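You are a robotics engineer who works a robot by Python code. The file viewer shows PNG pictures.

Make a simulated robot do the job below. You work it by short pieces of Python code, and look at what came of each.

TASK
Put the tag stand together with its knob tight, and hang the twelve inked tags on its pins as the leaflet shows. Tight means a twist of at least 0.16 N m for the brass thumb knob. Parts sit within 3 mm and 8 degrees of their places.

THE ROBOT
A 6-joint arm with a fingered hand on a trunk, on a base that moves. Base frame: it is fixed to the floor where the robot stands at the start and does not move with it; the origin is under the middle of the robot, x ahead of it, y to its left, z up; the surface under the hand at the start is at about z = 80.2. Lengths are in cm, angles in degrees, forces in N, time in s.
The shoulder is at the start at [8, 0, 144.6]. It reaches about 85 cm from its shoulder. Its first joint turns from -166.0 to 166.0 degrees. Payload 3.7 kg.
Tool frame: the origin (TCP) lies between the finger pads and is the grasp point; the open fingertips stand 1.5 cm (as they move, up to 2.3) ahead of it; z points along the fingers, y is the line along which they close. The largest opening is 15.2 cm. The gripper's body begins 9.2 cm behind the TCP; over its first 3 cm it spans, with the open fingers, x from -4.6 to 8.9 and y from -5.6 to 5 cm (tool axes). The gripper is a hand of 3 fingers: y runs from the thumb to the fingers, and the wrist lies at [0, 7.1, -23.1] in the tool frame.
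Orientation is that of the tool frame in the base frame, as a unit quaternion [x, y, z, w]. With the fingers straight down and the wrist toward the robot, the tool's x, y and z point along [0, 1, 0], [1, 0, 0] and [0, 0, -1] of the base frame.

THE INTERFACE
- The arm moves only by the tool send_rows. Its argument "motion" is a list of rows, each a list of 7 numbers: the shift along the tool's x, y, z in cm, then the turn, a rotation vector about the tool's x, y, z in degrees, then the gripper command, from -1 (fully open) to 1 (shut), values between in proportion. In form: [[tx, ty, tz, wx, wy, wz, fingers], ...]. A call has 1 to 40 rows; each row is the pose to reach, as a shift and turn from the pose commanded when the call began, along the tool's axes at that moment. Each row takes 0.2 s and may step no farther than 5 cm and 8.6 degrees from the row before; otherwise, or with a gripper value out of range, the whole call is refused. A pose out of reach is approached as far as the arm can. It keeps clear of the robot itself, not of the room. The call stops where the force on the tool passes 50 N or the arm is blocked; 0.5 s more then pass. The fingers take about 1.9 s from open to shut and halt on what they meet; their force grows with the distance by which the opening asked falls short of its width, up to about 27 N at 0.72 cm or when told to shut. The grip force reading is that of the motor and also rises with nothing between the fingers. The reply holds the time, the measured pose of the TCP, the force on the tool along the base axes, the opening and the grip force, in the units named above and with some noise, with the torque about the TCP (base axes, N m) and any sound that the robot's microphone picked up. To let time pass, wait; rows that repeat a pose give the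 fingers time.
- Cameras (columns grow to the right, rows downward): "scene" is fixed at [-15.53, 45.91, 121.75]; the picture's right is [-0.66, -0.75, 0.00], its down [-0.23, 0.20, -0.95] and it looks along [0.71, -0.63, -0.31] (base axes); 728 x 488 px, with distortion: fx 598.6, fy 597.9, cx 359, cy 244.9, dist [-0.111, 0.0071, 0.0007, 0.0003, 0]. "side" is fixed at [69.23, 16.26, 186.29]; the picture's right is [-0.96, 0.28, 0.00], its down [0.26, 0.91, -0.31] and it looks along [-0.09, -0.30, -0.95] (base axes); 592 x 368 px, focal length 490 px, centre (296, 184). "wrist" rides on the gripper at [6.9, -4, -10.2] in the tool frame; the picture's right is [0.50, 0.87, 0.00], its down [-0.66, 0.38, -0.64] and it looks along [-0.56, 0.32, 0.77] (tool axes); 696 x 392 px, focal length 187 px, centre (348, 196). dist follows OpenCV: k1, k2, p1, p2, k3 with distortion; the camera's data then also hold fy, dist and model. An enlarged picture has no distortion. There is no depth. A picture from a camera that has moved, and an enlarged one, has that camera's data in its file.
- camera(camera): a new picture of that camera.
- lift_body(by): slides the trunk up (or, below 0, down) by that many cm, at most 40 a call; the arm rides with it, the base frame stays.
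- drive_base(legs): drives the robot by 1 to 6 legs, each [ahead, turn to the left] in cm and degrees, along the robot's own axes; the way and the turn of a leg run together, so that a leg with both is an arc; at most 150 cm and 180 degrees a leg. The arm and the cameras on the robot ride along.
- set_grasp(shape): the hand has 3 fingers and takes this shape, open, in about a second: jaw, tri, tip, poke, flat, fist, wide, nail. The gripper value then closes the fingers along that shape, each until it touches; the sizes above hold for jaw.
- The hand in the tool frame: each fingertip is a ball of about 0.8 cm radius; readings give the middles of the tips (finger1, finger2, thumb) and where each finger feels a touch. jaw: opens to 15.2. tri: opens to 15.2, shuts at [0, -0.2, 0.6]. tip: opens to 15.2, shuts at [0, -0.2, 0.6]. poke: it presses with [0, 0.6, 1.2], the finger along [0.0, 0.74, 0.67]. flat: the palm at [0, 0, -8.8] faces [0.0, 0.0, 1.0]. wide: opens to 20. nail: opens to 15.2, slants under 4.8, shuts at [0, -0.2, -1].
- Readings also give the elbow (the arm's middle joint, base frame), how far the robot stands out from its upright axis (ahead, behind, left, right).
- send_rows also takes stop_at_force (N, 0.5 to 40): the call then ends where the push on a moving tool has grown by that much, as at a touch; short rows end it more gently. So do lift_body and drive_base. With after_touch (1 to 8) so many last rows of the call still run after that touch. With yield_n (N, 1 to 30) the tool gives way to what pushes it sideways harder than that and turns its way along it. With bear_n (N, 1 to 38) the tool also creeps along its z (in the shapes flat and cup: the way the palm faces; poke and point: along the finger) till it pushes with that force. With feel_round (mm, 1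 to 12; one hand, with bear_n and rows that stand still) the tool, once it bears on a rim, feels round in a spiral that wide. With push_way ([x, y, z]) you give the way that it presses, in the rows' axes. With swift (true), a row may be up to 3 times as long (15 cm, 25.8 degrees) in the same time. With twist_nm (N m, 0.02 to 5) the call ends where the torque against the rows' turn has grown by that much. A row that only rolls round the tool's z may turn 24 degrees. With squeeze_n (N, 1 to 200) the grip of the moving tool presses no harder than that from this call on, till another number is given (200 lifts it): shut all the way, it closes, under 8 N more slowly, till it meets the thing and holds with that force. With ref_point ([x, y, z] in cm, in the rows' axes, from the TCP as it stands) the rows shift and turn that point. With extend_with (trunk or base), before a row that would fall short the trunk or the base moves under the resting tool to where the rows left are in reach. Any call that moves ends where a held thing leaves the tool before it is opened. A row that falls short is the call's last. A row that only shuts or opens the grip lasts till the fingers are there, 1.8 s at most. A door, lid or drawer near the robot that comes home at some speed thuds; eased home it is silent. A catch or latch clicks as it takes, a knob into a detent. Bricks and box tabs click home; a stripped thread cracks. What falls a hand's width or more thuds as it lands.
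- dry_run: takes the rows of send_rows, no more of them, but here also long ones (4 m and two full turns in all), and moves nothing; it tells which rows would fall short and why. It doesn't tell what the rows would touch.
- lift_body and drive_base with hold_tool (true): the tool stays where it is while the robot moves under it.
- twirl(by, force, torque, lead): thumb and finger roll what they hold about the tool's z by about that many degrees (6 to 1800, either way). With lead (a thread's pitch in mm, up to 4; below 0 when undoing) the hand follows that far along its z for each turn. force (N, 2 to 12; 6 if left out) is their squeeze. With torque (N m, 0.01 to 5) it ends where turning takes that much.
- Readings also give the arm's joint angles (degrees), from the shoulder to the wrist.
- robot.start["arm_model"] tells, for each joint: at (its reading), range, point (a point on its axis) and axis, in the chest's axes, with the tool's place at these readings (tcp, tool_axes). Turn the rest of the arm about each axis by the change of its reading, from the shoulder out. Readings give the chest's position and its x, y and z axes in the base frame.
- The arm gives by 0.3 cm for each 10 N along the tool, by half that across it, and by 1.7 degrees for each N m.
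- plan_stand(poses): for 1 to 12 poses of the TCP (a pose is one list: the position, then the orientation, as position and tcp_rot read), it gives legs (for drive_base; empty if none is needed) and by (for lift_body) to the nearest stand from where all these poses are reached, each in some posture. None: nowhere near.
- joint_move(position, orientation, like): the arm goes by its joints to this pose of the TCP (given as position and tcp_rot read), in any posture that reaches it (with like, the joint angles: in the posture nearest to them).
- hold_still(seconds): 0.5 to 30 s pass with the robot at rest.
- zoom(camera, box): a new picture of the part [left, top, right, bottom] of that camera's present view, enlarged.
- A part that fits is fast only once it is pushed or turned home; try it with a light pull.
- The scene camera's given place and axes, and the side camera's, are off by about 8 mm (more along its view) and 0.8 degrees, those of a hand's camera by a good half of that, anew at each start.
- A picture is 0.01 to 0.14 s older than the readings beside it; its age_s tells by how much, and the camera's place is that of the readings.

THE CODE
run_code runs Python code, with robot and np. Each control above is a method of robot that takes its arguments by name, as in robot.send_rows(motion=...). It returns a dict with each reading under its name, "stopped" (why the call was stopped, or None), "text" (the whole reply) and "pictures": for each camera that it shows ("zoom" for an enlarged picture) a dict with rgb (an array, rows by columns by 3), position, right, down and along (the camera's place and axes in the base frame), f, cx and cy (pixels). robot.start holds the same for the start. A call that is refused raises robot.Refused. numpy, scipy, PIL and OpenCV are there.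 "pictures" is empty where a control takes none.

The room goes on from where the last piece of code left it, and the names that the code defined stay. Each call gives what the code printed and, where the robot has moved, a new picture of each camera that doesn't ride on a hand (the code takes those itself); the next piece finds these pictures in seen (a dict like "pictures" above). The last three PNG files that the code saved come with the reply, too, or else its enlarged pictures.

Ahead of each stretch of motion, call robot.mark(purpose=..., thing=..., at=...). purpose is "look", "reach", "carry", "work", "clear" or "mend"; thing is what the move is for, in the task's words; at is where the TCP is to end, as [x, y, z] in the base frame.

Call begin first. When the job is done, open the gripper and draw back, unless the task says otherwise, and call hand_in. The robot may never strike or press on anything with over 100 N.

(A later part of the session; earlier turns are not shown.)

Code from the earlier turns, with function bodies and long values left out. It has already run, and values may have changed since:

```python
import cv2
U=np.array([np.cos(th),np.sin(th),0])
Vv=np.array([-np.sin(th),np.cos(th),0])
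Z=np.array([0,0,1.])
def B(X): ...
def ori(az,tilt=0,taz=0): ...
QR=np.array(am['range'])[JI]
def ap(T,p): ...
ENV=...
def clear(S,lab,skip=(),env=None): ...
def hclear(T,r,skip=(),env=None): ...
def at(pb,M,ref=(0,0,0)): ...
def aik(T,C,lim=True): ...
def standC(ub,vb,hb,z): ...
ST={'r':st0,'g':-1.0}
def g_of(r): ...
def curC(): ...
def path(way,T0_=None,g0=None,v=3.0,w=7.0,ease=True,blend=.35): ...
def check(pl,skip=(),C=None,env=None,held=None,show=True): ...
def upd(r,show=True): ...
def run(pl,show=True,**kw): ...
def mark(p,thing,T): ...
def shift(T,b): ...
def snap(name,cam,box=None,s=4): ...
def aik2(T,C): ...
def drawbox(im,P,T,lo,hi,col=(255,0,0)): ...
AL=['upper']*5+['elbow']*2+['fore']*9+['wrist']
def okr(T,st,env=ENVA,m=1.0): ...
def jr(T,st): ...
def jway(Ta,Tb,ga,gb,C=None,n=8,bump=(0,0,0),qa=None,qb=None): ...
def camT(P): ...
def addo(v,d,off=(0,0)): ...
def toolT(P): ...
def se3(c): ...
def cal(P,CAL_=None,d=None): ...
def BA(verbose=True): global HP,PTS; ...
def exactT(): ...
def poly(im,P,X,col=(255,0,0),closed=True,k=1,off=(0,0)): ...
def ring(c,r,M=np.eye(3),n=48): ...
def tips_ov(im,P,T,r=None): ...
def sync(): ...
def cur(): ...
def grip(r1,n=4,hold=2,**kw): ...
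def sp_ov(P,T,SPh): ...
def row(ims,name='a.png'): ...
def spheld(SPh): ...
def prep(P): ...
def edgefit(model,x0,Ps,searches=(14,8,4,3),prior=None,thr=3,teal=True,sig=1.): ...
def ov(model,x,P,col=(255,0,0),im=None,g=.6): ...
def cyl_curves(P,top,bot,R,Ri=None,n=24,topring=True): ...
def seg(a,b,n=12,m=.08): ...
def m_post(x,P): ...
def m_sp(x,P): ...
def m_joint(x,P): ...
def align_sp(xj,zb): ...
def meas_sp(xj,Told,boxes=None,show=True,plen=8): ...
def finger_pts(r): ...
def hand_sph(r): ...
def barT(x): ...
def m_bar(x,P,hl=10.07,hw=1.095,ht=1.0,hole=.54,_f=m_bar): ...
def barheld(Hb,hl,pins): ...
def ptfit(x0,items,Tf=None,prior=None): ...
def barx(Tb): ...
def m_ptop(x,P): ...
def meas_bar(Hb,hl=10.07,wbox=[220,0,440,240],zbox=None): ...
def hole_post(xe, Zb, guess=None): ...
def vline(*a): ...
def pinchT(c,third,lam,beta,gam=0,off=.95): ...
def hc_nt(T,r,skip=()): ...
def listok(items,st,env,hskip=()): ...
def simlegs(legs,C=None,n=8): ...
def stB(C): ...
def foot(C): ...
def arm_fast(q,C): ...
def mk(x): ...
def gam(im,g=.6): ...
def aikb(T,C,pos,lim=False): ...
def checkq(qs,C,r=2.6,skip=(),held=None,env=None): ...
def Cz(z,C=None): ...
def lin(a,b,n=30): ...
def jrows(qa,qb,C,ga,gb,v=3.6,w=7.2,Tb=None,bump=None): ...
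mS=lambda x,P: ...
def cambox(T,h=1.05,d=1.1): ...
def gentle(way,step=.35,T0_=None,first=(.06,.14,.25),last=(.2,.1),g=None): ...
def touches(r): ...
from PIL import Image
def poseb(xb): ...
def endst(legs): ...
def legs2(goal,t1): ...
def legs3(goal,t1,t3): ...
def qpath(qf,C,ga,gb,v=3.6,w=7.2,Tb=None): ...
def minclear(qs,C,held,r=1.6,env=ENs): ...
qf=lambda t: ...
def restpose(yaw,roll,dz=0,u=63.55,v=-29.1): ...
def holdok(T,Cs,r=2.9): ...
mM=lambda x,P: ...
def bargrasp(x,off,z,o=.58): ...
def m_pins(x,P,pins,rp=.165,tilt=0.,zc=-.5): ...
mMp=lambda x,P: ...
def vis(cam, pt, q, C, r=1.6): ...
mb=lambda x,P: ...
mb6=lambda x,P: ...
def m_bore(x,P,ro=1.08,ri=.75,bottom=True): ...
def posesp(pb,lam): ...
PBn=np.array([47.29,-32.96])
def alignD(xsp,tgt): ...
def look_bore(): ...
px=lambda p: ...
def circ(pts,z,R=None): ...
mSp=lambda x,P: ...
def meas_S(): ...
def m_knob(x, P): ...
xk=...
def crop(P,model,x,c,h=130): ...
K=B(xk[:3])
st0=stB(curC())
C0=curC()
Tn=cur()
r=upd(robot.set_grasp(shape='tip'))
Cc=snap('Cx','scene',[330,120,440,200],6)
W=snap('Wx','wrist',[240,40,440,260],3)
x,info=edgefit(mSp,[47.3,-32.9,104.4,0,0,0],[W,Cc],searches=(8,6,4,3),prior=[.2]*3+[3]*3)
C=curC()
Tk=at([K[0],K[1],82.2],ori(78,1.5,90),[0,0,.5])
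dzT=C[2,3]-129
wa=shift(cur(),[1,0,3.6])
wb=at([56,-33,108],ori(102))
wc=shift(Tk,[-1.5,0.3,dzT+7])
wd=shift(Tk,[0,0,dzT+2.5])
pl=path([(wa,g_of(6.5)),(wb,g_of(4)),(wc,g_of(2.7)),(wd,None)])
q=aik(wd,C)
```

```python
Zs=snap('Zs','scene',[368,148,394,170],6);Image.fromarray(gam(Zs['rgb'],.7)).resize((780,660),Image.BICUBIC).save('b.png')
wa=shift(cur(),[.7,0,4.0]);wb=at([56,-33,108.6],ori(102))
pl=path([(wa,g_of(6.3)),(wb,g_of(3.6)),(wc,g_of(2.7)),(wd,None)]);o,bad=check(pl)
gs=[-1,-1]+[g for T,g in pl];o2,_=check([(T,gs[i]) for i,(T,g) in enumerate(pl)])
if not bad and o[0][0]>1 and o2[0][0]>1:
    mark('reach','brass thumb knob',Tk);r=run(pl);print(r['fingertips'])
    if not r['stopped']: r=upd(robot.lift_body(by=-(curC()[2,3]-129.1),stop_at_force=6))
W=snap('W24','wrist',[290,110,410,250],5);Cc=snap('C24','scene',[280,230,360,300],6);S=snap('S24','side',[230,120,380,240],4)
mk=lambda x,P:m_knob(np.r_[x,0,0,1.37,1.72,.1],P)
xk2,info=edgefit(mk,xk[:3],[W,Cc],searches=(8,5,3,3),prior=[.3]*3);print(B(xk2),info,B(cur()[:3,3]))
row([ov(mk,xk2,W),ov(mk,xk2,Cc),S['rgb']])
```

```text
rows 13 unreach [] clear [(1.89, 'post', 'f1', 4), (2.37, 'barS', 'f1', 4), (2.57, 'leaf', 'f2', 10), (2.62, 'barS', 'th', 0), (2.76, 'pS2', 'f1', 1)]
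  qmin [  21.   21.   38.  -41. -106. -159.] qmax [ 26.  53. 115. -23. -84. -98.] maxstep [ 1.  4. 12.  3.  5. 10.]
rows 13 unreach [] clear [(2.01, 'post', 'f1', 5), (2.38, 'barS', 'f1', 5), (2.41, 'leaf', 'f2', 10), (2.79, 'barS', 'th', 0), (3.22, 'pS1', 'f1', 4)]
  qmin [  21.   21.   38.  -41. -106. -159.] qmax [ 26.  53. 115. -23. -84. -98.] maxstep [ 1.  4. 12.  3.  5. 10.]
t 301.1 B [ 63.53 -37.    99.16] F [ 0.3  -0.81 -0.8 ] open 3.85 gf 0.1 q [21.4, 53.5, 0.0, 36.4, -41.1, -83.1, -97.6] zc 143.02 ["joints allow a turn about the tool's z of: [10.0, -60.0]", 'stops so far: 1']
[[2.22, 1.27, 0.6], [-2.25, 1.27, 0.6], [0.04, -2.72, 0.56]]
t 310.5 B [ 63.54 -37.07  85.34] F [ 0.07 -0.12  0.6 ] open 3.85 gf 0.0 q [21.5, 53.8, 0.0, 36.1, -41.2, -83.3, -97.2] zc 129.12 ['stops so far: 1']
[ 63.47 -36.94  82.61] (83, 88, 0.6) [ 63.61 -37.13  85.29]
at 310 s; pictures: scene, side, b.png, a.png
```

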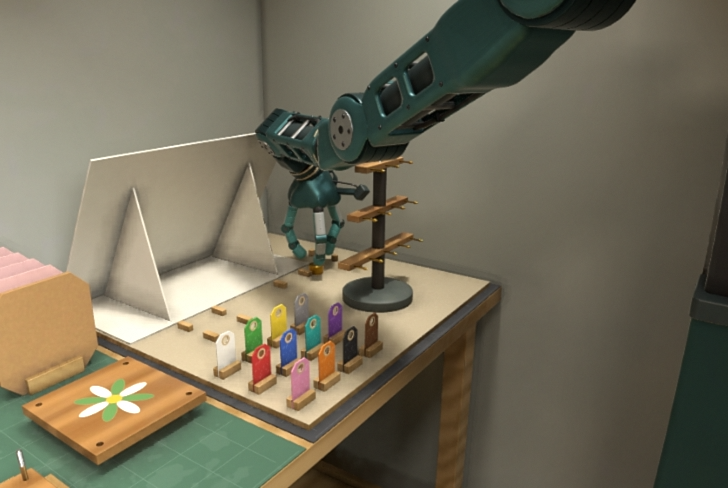

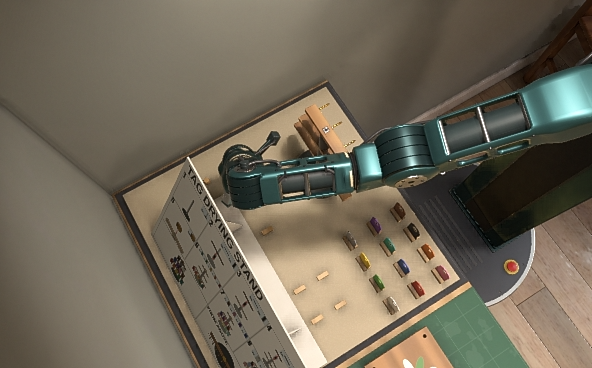

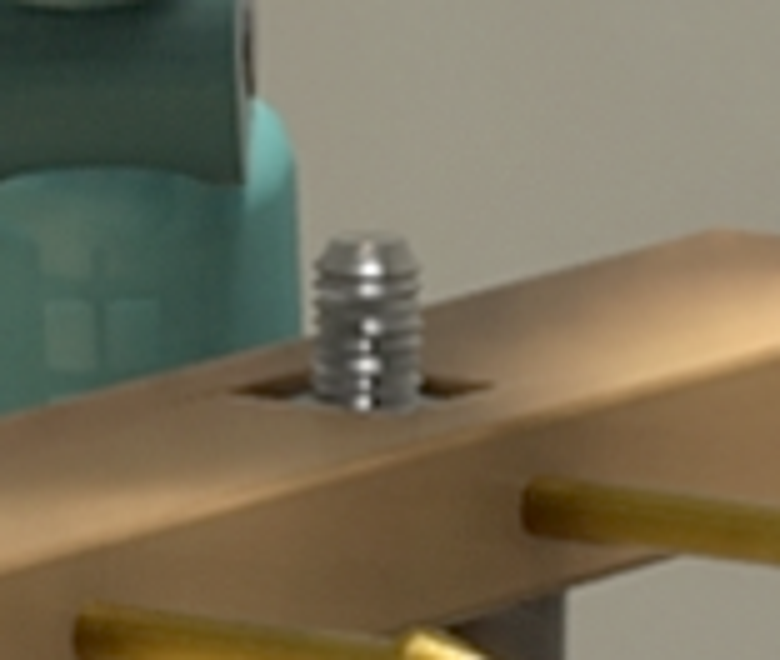

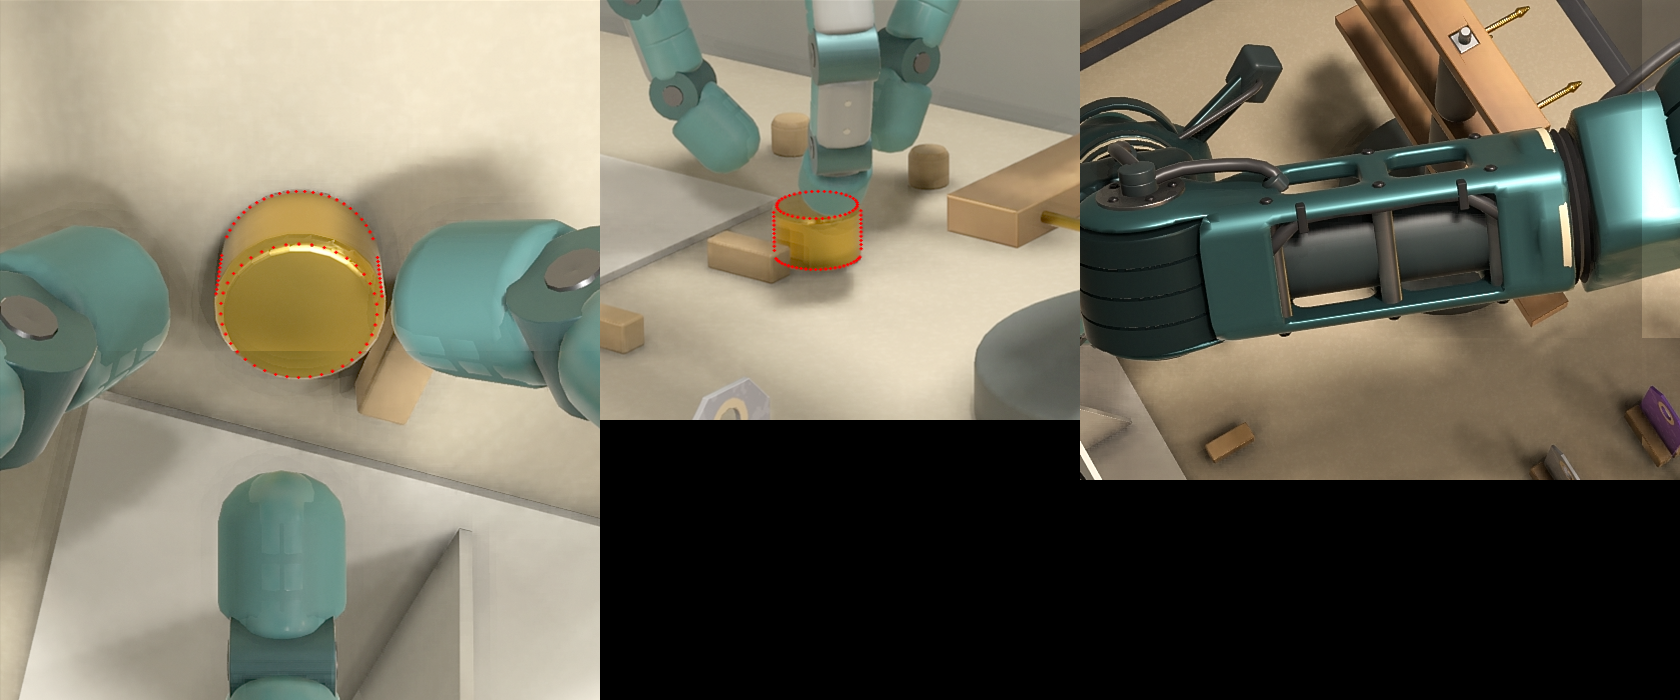

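```python
K=np.array([63.47,-36.94,82.61]);Tk=at([K[0],K[1],82.2],ori(77,1.0,90),[0,-.05,.5])
pl=gentle([shift(Tk,[0,0,1.6]),Tk],step=.4);o,bad=check(pl,skip=('table',))
r=run(pl,stop_at_force=2.5);print(B(cur()[:3,3]),B(Tk[:3,3]))
if B(cur()[:3,3])[2]<83.0:
    r=grip(1.2,n=6,hold=3,squeeze_n=10);touches(r)
W=snap('W25','wrist',[290,110,410,250],5);Cc=snap('C25','scene',[280,230,360,300],6)
xk2,info=edgefit(mk,xk[:3],[W,Cc],searches=(8,5,3,3),prior=[.3]*3);print(B(xk2),info,B(cur()[:3,3]))
row([ov(mk,xk2,W),ov(mk,xk2,Cc)])
```

```text
rows 10 unreach [] clear [(0.17, 'restS1', 'f2', 8), (0.23, 'leafbase', 'f2', 9), (0.47, 'knob', 'f1', 6), (1.46, 'barS', 'fore', 5), (1.83, 'leaf', 'wrist', 0)]
  qmin [ 21.  54.  24. -42. -83. -97.] qmax [ 21.  57.  35. -41. -77. -91.] maxstep [0. 1. 2. 0. 1. 1.]
t 312.9 B [ 63.43 -36.8   82.8 ] F [ 0.1   0.39 -0.3 ] open 3.85 gf 0.0 q [21.4, 55.5, 0.0, 26.6, -41.7, -77.7, -91.4] zc 129.13 ["joints allow a turn about the tool's z of: [0.0, -60.0]", 'stops so far: 1']
[ 63.41 -36.75  82.84] [ 63.48 -36.88  82.7 ]
t 315.4 B [ 63.43 -36.8   82.76] F [-0.32  0.71 -1.1 ] open 2.85 gf 9.9 q [21.4, 55.4, 0.0, 26.7, -41.7, -77.7, -91.4] zc 129.13 ['mean force: [-0.13, -0.01, 0.18]', 'touch: [[1.18, 0.63, 0.55], [-1.15, 0.62, 0.5], [-0.09, -1.53, 0.48]]', "joints allow a turn about the tool's z of: [0.0, -60.0]", 'stops so far: 1']
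  tips [[1.72, 1.0, 0.59], [-1.58, 0.93, 0.44], [0.02, -2.14, 0.53]] r [1.99 1.83 2.14]
touch world [[62.38, -35.89, 82.24], [64.65, -36.41, 82.31], [63.14, -38.27, 82.36]]
[ 63.49 -36.96  82.63] (39, 43, 0.59) [ 63.39 -36.75  82.81]
at 315 s; pictures: scene, side, a.png
```

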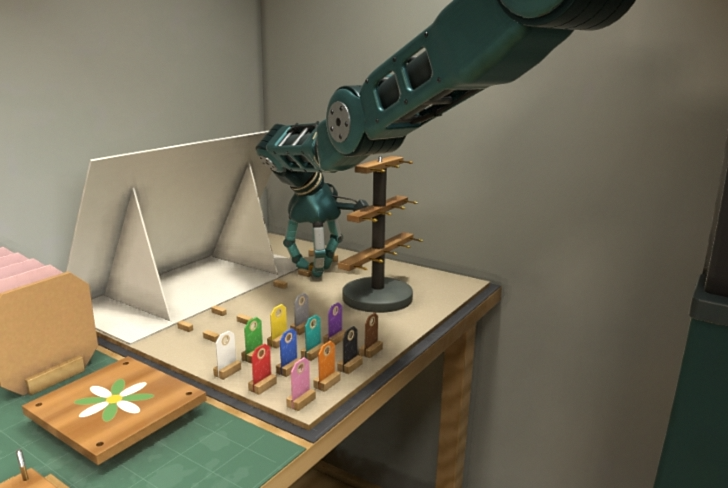

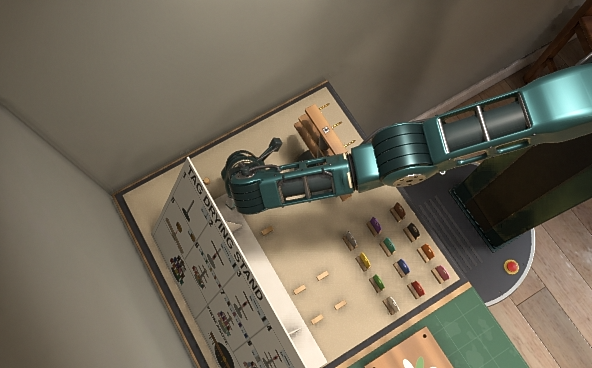

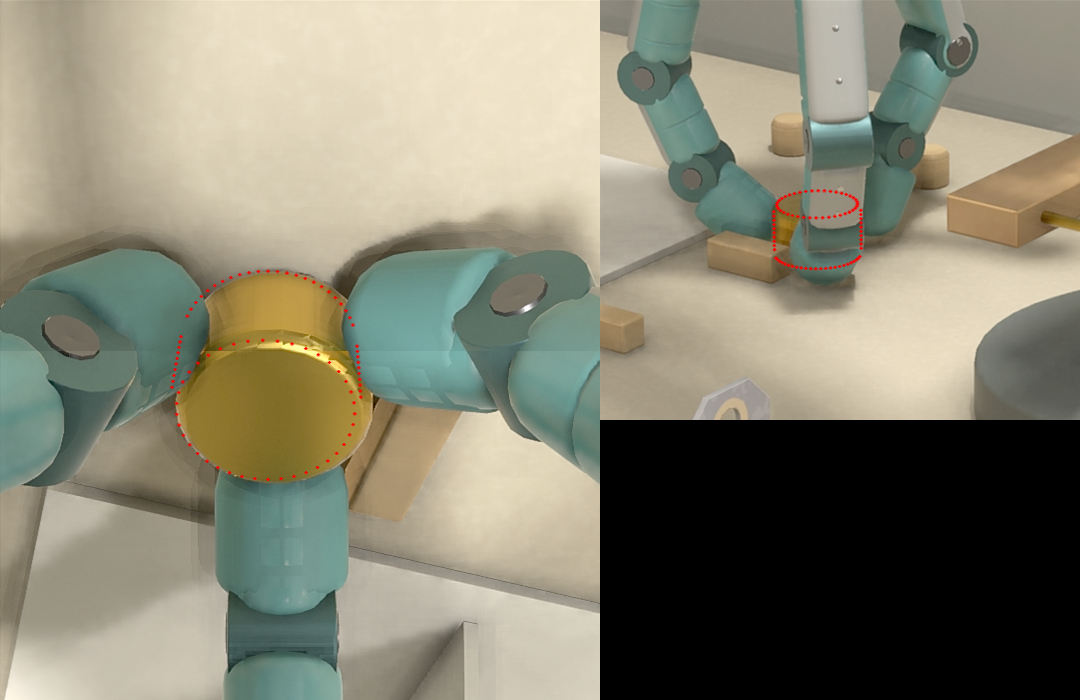

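```python
mark('carry','brass thumb knob',at([*PBn,107],ori(115)))
r=upd(robot.lift_body(by=17.4));print(r['fingertips'])
W=snap('W26','wrist',[305,150,385,230],6);Cc=snap('C26','scene',[285,150,355,215],6)
top0=ap(cur(),[0,-.13,.18])
mk5=lambda x,P:m_knob(np.r_[x[:5],1.37,1.72,.1],P)
xk3,info=edgefit(mk5,np.r_[top0,0,0],[W,Cc],searches=(10,6,3,3),prior=[.2]*3+[3,3]);print(B(xk3[:3]),xk3[3:],info,'in hand',ap(np.linalg.inv(cur()),xk3[:3]))
row([cv2.resize(i,None,fx=1.5,fy=1.5) for i in (ov(mk5,xk3,W),ov(mk5,xk3,Cc))])
```

```text
t 318.1 B [ 63.33 -36.8  100.05] F [-0.71  0.82 -0.8 ] open 2.84 gf 10.4 q [21.5, 56.6, 0.0, 24.0, -41.6, -76.7, -90.8] zc 146.67 ['touch: [[1.17, 0.62, 0.51], [-1.06, 0.53, 0.46], [-0.07, -1.47, 0.52]]', 'stops so far: 1']
[[1.6, 0.87, 0.5], [-1.58, 0.93, 0.44], [0.02, -2.14, 0.53]]
[ 63.51 -36.89  99.99] [ 1.11 -0.4 ] (47, 52, 0.59) in hand [-0.03 -0.13  0.03]
at 318 s; pictures: scene, side, a.png
```

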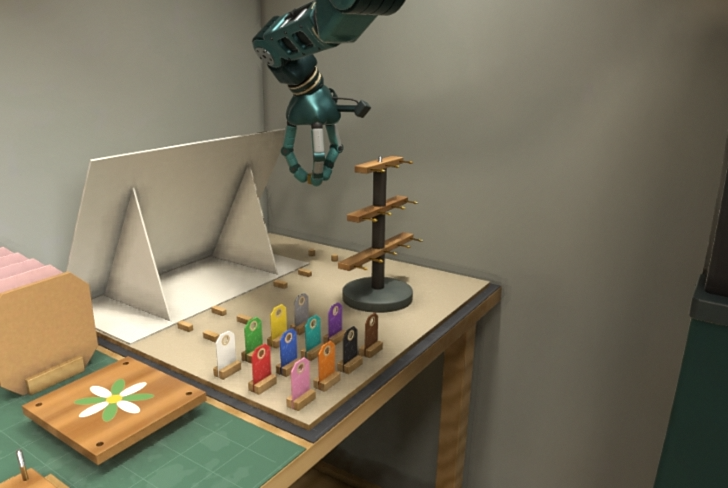

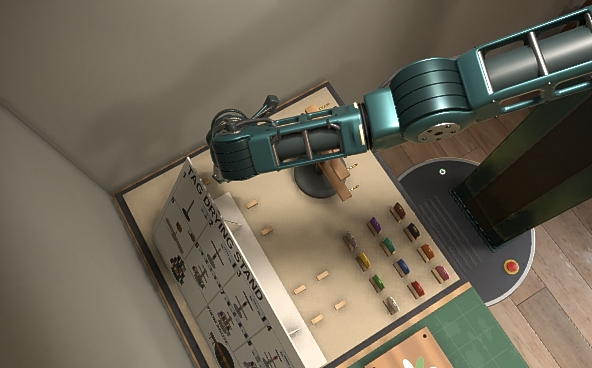

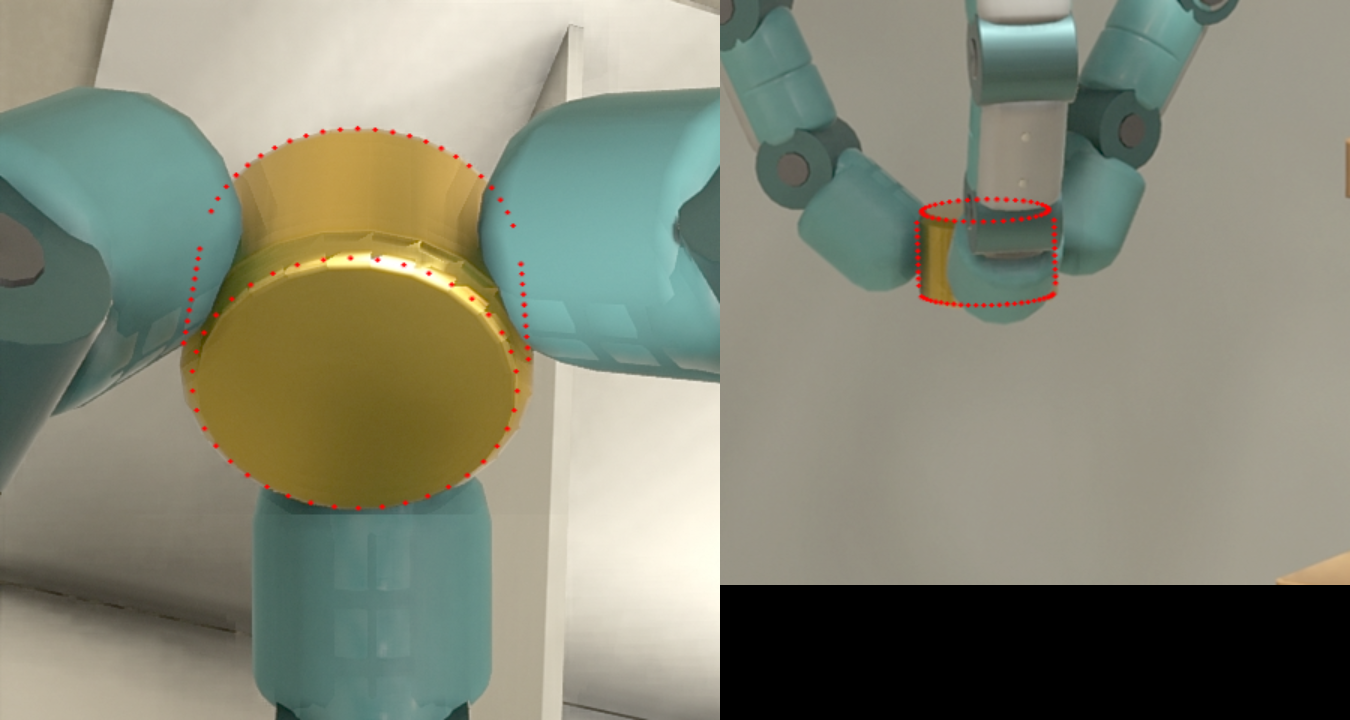

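```python
KH=np.array([-.03,-.13,.1]);KB=KH+[0,0,1.72];HK=np.array([[*KH[:2],1.0,1.4]]);ENV.pop('knob',None)
PBk=np.array([47.31,-32.92])
T3=at([*PBk,105.95],ori(115),KB)
pl=path([(at([59,-36,104.5],ori(88),KB),None),(at([53,-34.5,107.3],ori(103),KB),None),(T3,None)],v=2.6);o,bad=check(pl,held=HK)
pl+=[pl[-1]]
def meas_K():
    W=snap('Wk','wrist',[250,70,420,250],5);Cc=snap('Ck','scene',[350,125,415,185],6)
    def mj(x,P):
        o=np.zeros(3) if P['cam']=='scene' else x[9:12]
        k=m_knob(np.r_[x[:5],1.37,1.72,.1],P);b=mSp([x[5],x[6],x[7],0,0,x[8]],P)
        return [c+o for c in k+b]
    x0=np.r_[ap(cur(),KH),0,0,47.33,-32.9,104.45,.1,0,0,0]
    x,info=edgefit(mj,x0,[W,Cc],searches=(8,5,3,3),prior=[.2]*3+[2,2]+[.1,.1,.05,1]+[.1]*3)
    a=np.radians(x[3])*U+np.radians(x[4])*Vv+Z;bot=B(x[:3]-1.72*a)
    print('knob bottom',bot,'tilt',x[3:5],'bar',x[5:9],'off',bot[:2]-x[5:7],'wo',B(x[9:]),info)
    row([ov(mj,x,W),cv2.resize(ov(mj,x,Cc),None,fx=2,fy=2)]);return x,W,Cc
if not bad and o[0][0]>.3:
    r=run(pl);print(r['fingertips']);xq,W,Cc=meas_K()
```

```text
rows 10 unreach [] clear [(0.17, 'post', 'held', 9), (0.97, 'barS', 'held', 9), (0.97, 'post', 'th', 9), (1.09, 'post', 'f1', 8), (1.69, 'barS', 'f2', 9)]
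  qmin [  22.   18.   38.  -40.  -99. -155.] qmax [ 29.  51. 115. -22. -82. -98.] maxstep [ 1.  6. 16.  3.  6. 10.]
at 318 s; pictures: none, as the robot has not moved
```

```python
r=run(pl);print(r['fingertips']);xq,W,Cc=meas_K()
```

```text
t 320.4 B [ 47.06 -32.93 107.85] F [-0.92  0.04 -0.7 ] open 2.86 gf 10.3 q [29.6, 18.3, 0.0, 115.5, -21.9, -98.2, -155.3] zc 146.67 ['touch: [[1.18, 0.65, 0.52], [-1.11, 0.61, 0.58], [-0.07, -1.47, 0.45]]', "joints allow a turn about the tool's z of: [40.0, -20.0]", 'stops so far: 1']
[[1.6, 0.87, 0.5], [-1.58, 0.93, 0.44], [0.02, -2.14, 0.53]]
knob bottom [ 47.18 -32.95 106.04] tilt [1.03 1.94] bar [ 47.32 -32.91 104.46   0.16] off [-0.14 -0.04] wo [-0.03  0.01 -0.09] (349, 385, 0.51)
at 320 s; pictures: scene, side, a.png
```

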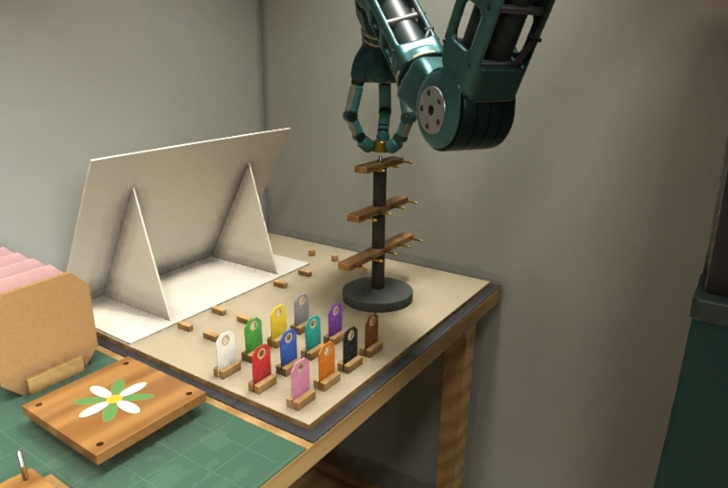

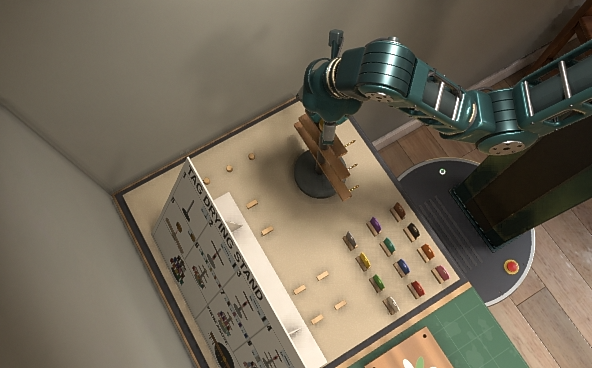

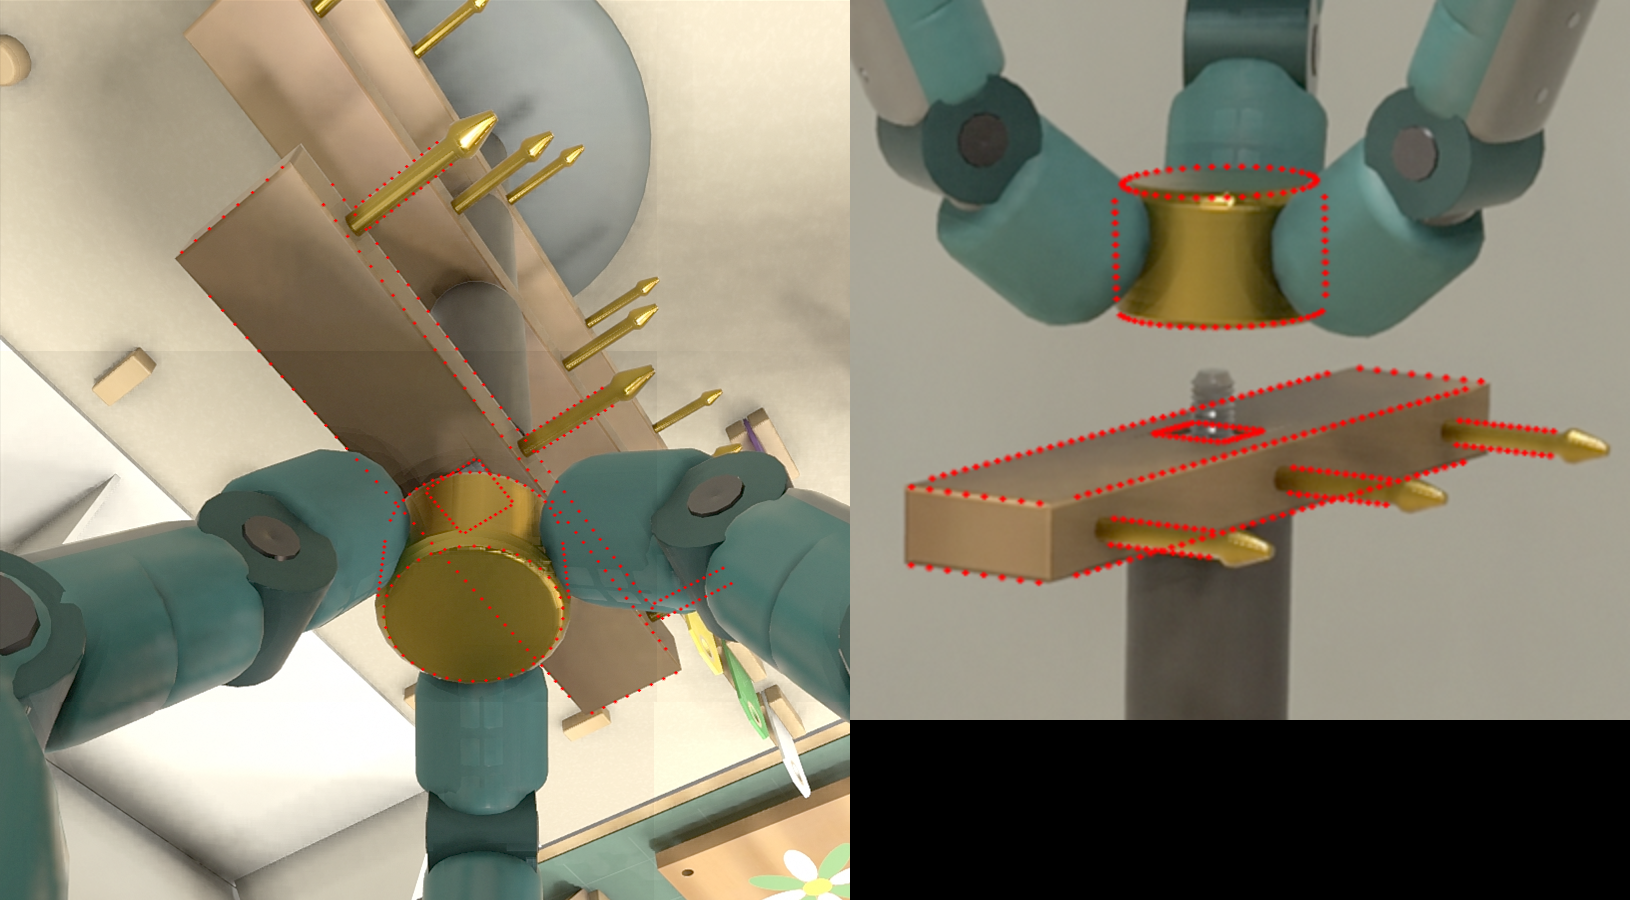

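```python
Tn=cur();g=ST['g']
r=run([(shift(Tn,[.04,.01,-.2]),g),(shift(Tn,[.08,.02,-.45]),g),(shift(Tn,[.08,.02,-.6]),g)]);xq,W,Cc=meas_K()
```

```text
t 321.5 B [ 47.19 -32.88 107.18] F [-0.85  1.06 -0.2 ] open 2.86 gf 9.9 q [29.4, 17.8, 0.0, 114.5, -22.0, -97.0, -154.6] zc 146.67 ['touch: [[1.17, 0.51, 0.55], [-1.12, 0.61, 0.47], [0.1, -1.42, 0.48]]', "joints allow a turn about the tool's z of: [40.0, -20.0]", 'stops so far: 1']
knob bottom [ 47.31 -32.94 105.39] tilt [0.8  1.83] bar [ 47.34 -32.94 104.45   0.15] off [-0.03 -0.  ] wo [ 0.03 -0.    0.02] (343, 377, 0.5)
at 321 s; pictures: scene, side, a.png
```

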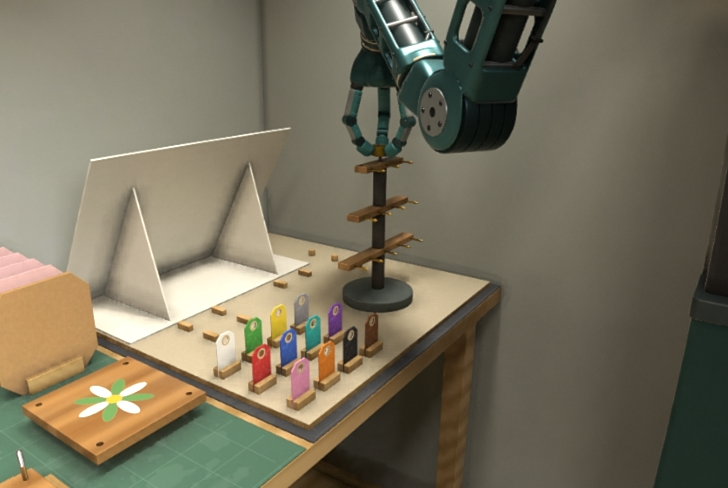

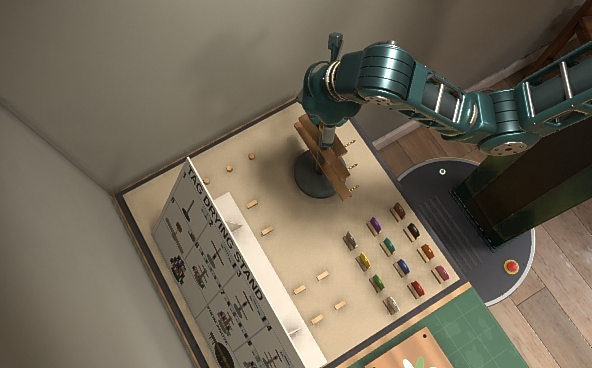

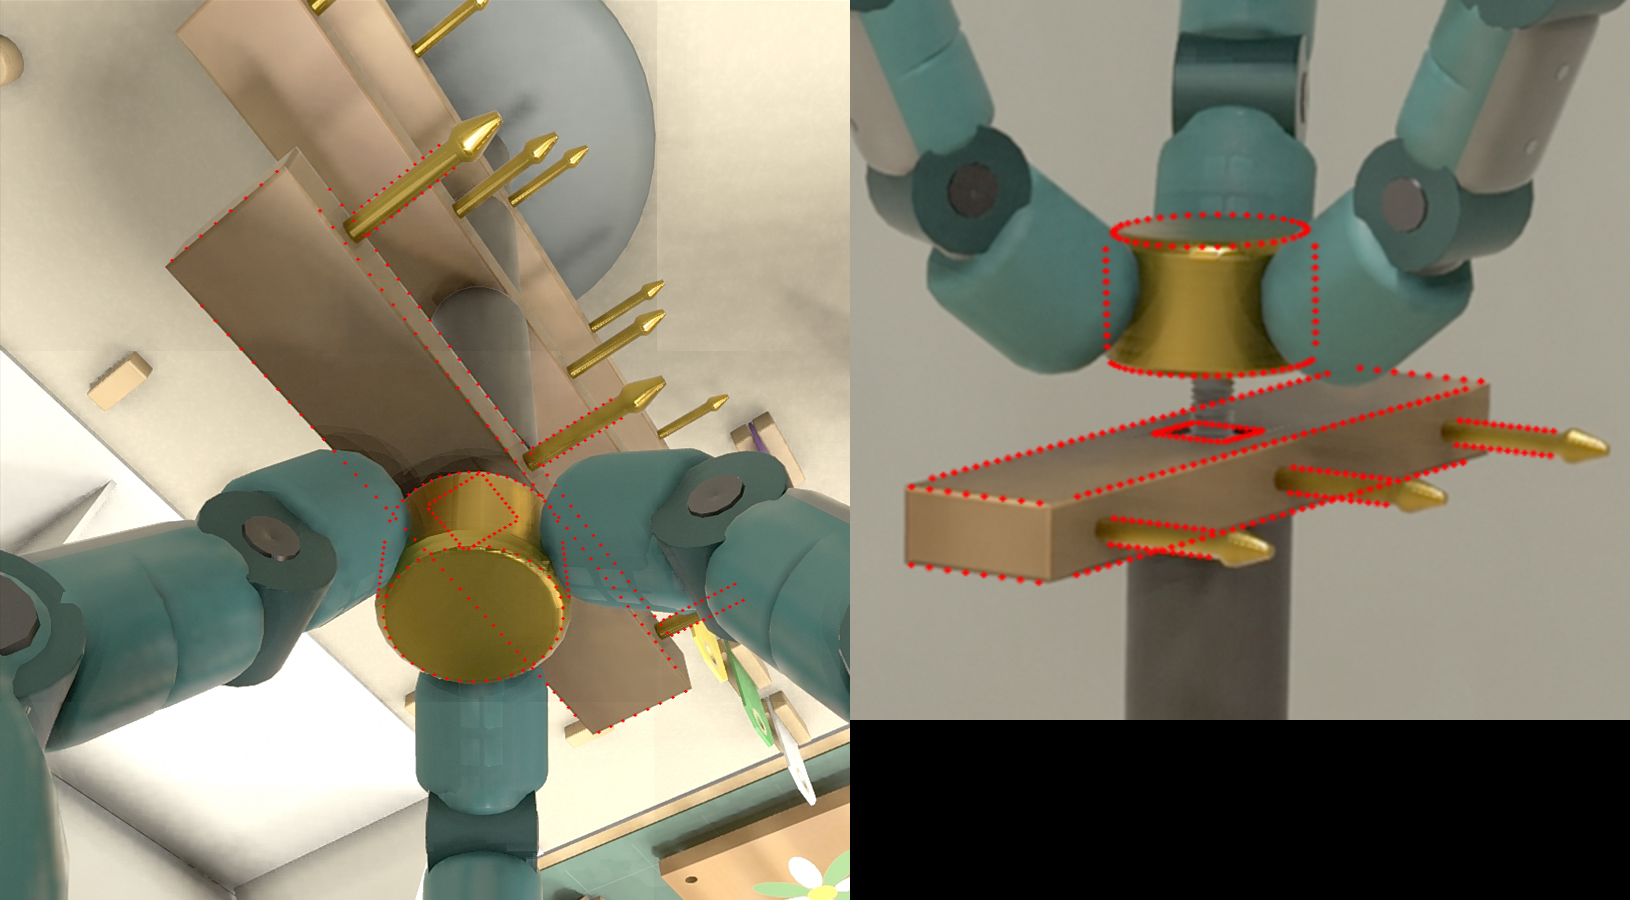

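```python
Tn=cur();g=ST['g']
r=run([(shift(Tn,[0,0,-dz]),g) for dz in np.arange(.06,.85,.07)],stop_at_force=2);xq,W,Cc=meas_K()
```

```text
t 323.4 B [ 47.1  -32.76 106.75] F [ 0.72 -1.54  0.4 ] open 2.86 gf 9.5 q [29.3, 17.4, 0.0, 114.3, -22.0, -96.4, -154.4] zc 146.67 ['touch: [[1.12, 0.7, 0.54], [-1.13, 0.65, 0.48], [-0.14, -1.51, 0.5]]', "joints allow a turn about the tool's z of: [40.0, -20.0]", 'stops so far: 1', "stopped in row 7: the force on the tool changed by as much as was asked; the commanded pose now lies on the row's line, as far along as the tool got"]
knob bottom [ 47.27 -32.93 105.06] tilt [1.14 2.48] bar [ 47.33 -32.91 104.46   0.07] off [-0.07 -0.02] wo [0.02 0.03 0.02] (359, 384, 0.53)
at 323 s; pictures: scene, side, a.png
```

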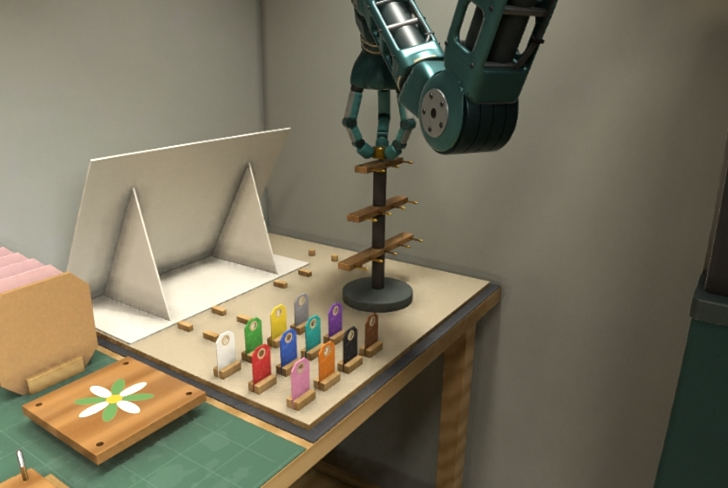

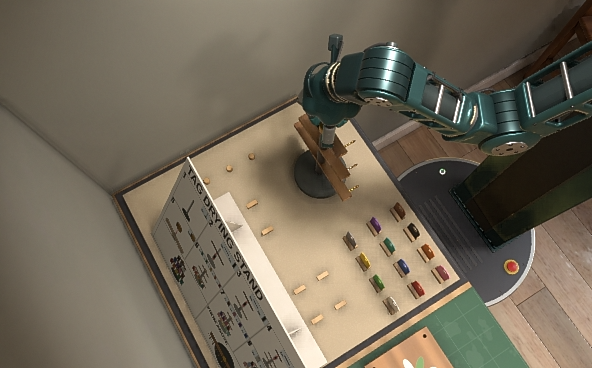

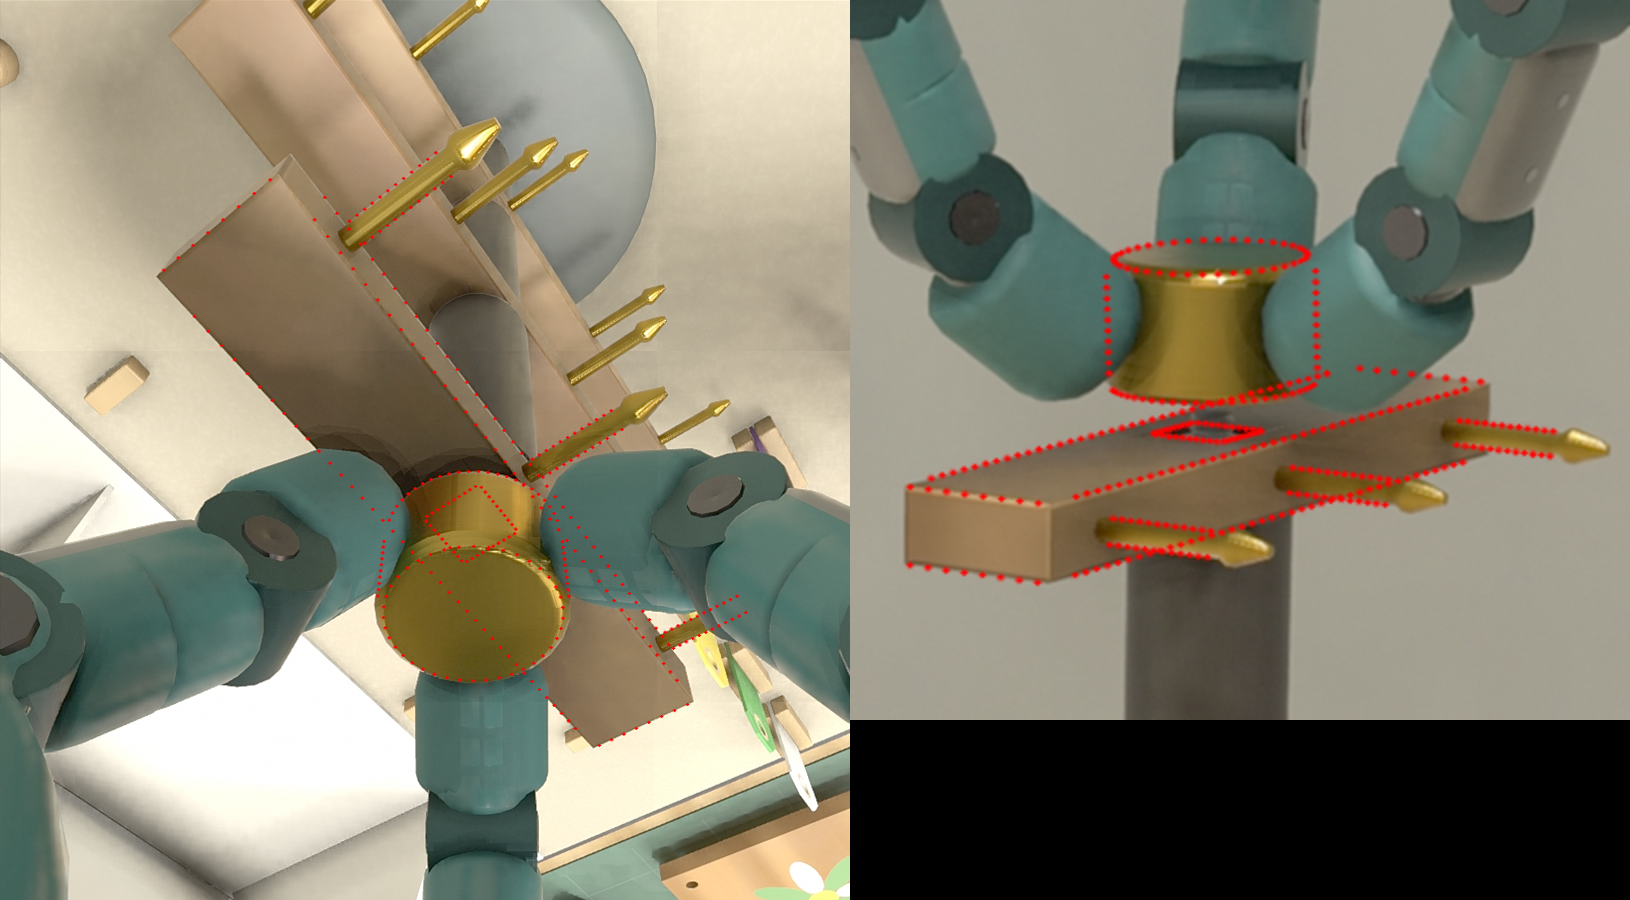

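```python
mark('work','brass thumb knob',shift(cur(),[0,0,-.6]))
r=upd(robot.twirl(by=360,force=6,torque=0.1,lead=1.0));print(r['text'])
xq,W,Cc=meas_K()
```

```text
t 325.9 B [ 47.1  -32.75 106.76] F [ 1.03 -0.8  -0.4 ] open 2.83 gf 6.3 q [29.3, 17.4, 0.0, 114.3, -22.0, -96.4, -154.4] zc 146.67 ['mean force: [0.5, -1.11, -0.57]', 'touch: [[1.26, 0.61, 0.44], [-1.13, 0.64, 0.46], [-0.04, -1.56, 0.55]]', 'stops so far: 1', 'fingers rolled: 0.0', 'strokes: 0', 'stopped: the arm has no room for the strokes']
time_s: 325.9
position: [54.05, -19.24, 106.76]
tcp_rot: [-0.343, 0.939, -0.004, 0.002]
contact_force: [1.2, -0.5, -0.4]
mean force: [0.5, -1.11, -0.57]
moment: [-0.04, 0.0, -0.03]
opening: 2.83
grasp_force: 6.3
shape: tip
fingertips: [[1.7, 1.0, 0.47], [-1.58, 0.93, 0.44], [0.02, -2.14, 0.53]]
touch: [[1.26, 0.61, 0.44], [-1.13, 0.64, 0.46], [-0.04, -1.56, 0.55]]
joint angles: [29.3, 17.4, 0.0, 114.3, -22.0, -96.4, -154.4]
elbow: [28.32, -8.25, 114.9]
trunk travel left (down, up): [-82.6, 1.4]
robot x, y, heading: [7.44, -7.17, 14.6]
stands out: [47.2, 26.8, 30.4, 33.1]
chest position: [7.47, -6.89, 146.67]
chest axes: [[0.9679, 0.2515, -0.0001], [-0.2515, 0.9679, 0.0004], [0.0002, -0.0003, 1.0]]
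stops so far: 1
fingers rolled: 0.0
strokes: 0
stopped: the arm has no room for the strokes
knob bottom [ 47.27 -32.93 105.03] tilt [1.16 2.5 ] bar [ 47.33 -32.91 104.46   0.04] off [-0.05 -0.02] wo [0.02 0.03 0.02] (348, 378, 0.55)
at 326 s; pictures: scene, side, a.png
```

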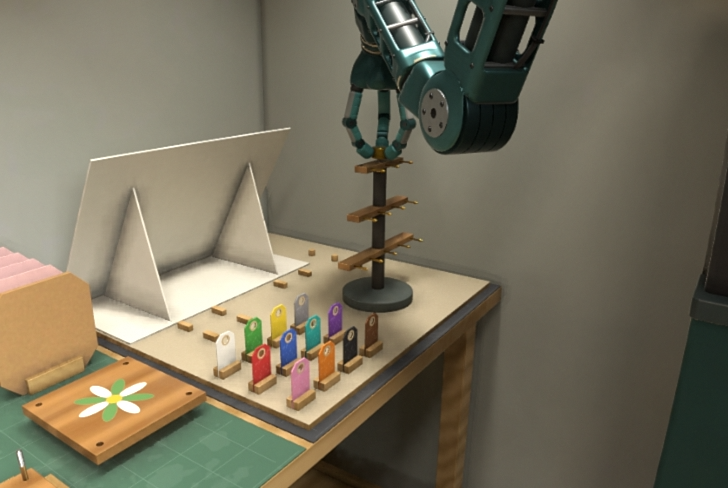

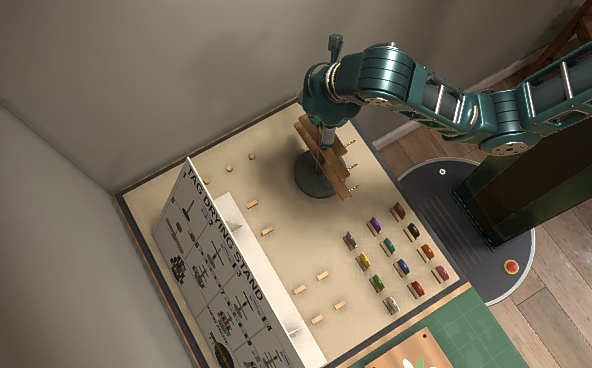

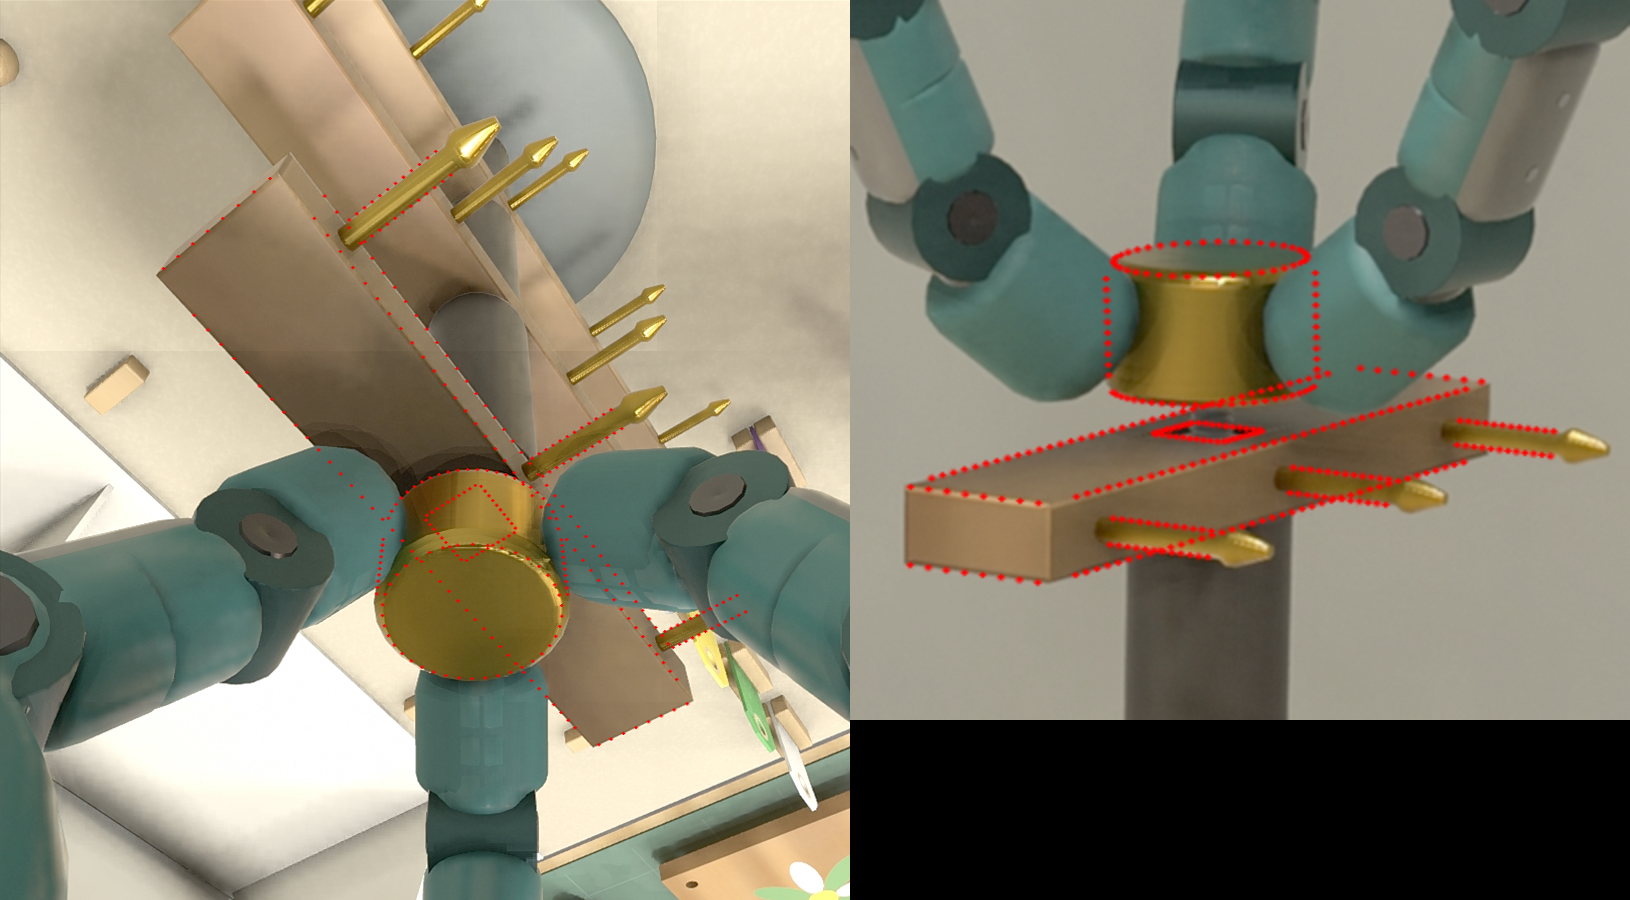

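```python
ENk={k:ENV[k] for k in ['wall','leaf','post','barS','barM','barL','pS0','pS2','table']}
def azrange(C,zt=106.6,m=2,az0=115):
    ok={}
    for az in range(-180,400,5):
        T=at([47.3,-32.9,zt],ori(az),[0,-.13,0]);q=aik(T,C,False)
        good=q is not None and (q>QR[:,0]+m).all() and (q<QR[:,1]-m).all() and q[2]>20 and q[4]<-15
        if good:
            S,sc=arm_fast(q,C);good=min(clear(S,AL,env=ENk)[0][0],sc)>1.5
        ok[az]=good
    segs=[];s=None
    for az in range(-180,400,5):
        if ok[az] and s is None:s=az
        if not ok[az] and s is not None:segs.append((s,az-5));s=None
    return [a for a in segs if -100<a[1]<=330 and a[0]>-180]
for ub,vb,h in [(5.5,-8.5,0),(2,-8.5,0),(-1,-8.5,0),(-4,-8.5,0),(-7,-8.5,0),(-10,-8.5,0),(-13,-8.5,0)]:
    print(ub,vb,h,'d',round(np.hypot(47.3-ub-8*np.cos(np.radians(h)),-32.9-vb-8*np.sin(np.radians(h))),1),[(z,azrange(standC(ub,vb,h,z))) for z in (136,140,144,147.5)])
```

```text
5.5 -8.5 0 d 41.7 [(136, []), (140, [(100, 130), (160, 190)]), (144, [(80, 130), (160, 205)]), (147.5, [(70, 130), (160, 215)])]
2 -8.5 0 d 44.6 [(136, [(110, 130), (165, 180)]), (140, [(90, 130), (165, 205)]), (144, [(80, 135), (160, 215)]), (147.5, [(70, 135), (160, 225)])]
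-1 -8.5 0 d 47.1 [(136, [(100, 130), (165, 200)]), (140, [(85, 135), (165, 210)]), (144, [(75, 135), (165, 225)]), (147.5, [(65, 135), (160, 235)])]
-4 -8.5 0 d 49.7 [(136, [(90, 135), (165, 210)]), (140, [(80, 135), (165, 220)]), (144, [(70, 135), (165, 235)]), (147.5, [(60, 140), (165, 240)])]
-7 -8.5 0 d 52.3 [(136, [(80, 135), (165, 220)]), (140, [(70, 140), (165, 230)]), (144, [(60, 140), (165, 245)]), (147.5, [(50, 140), (165, 255)])]
-10 -8.5 0 d 55.0 [(136, [(75, 140), (170, 235)]), (140, [(60, 140), (165, 245)]), (144, [(35, 140), (165, 270)]), (147.5, [(45, 140), (165, 260)])]
-13 -8.5 0 d 57.7 [(136, [(50, 140), (170, 260)]), (140, [(55, 140), (170, 255)]), (144, [(60, 145), (165, 250)]), (147.5, [(70, 145), (165, 240)])]
at 326 s; pictures: none, as the robot has not moved
```

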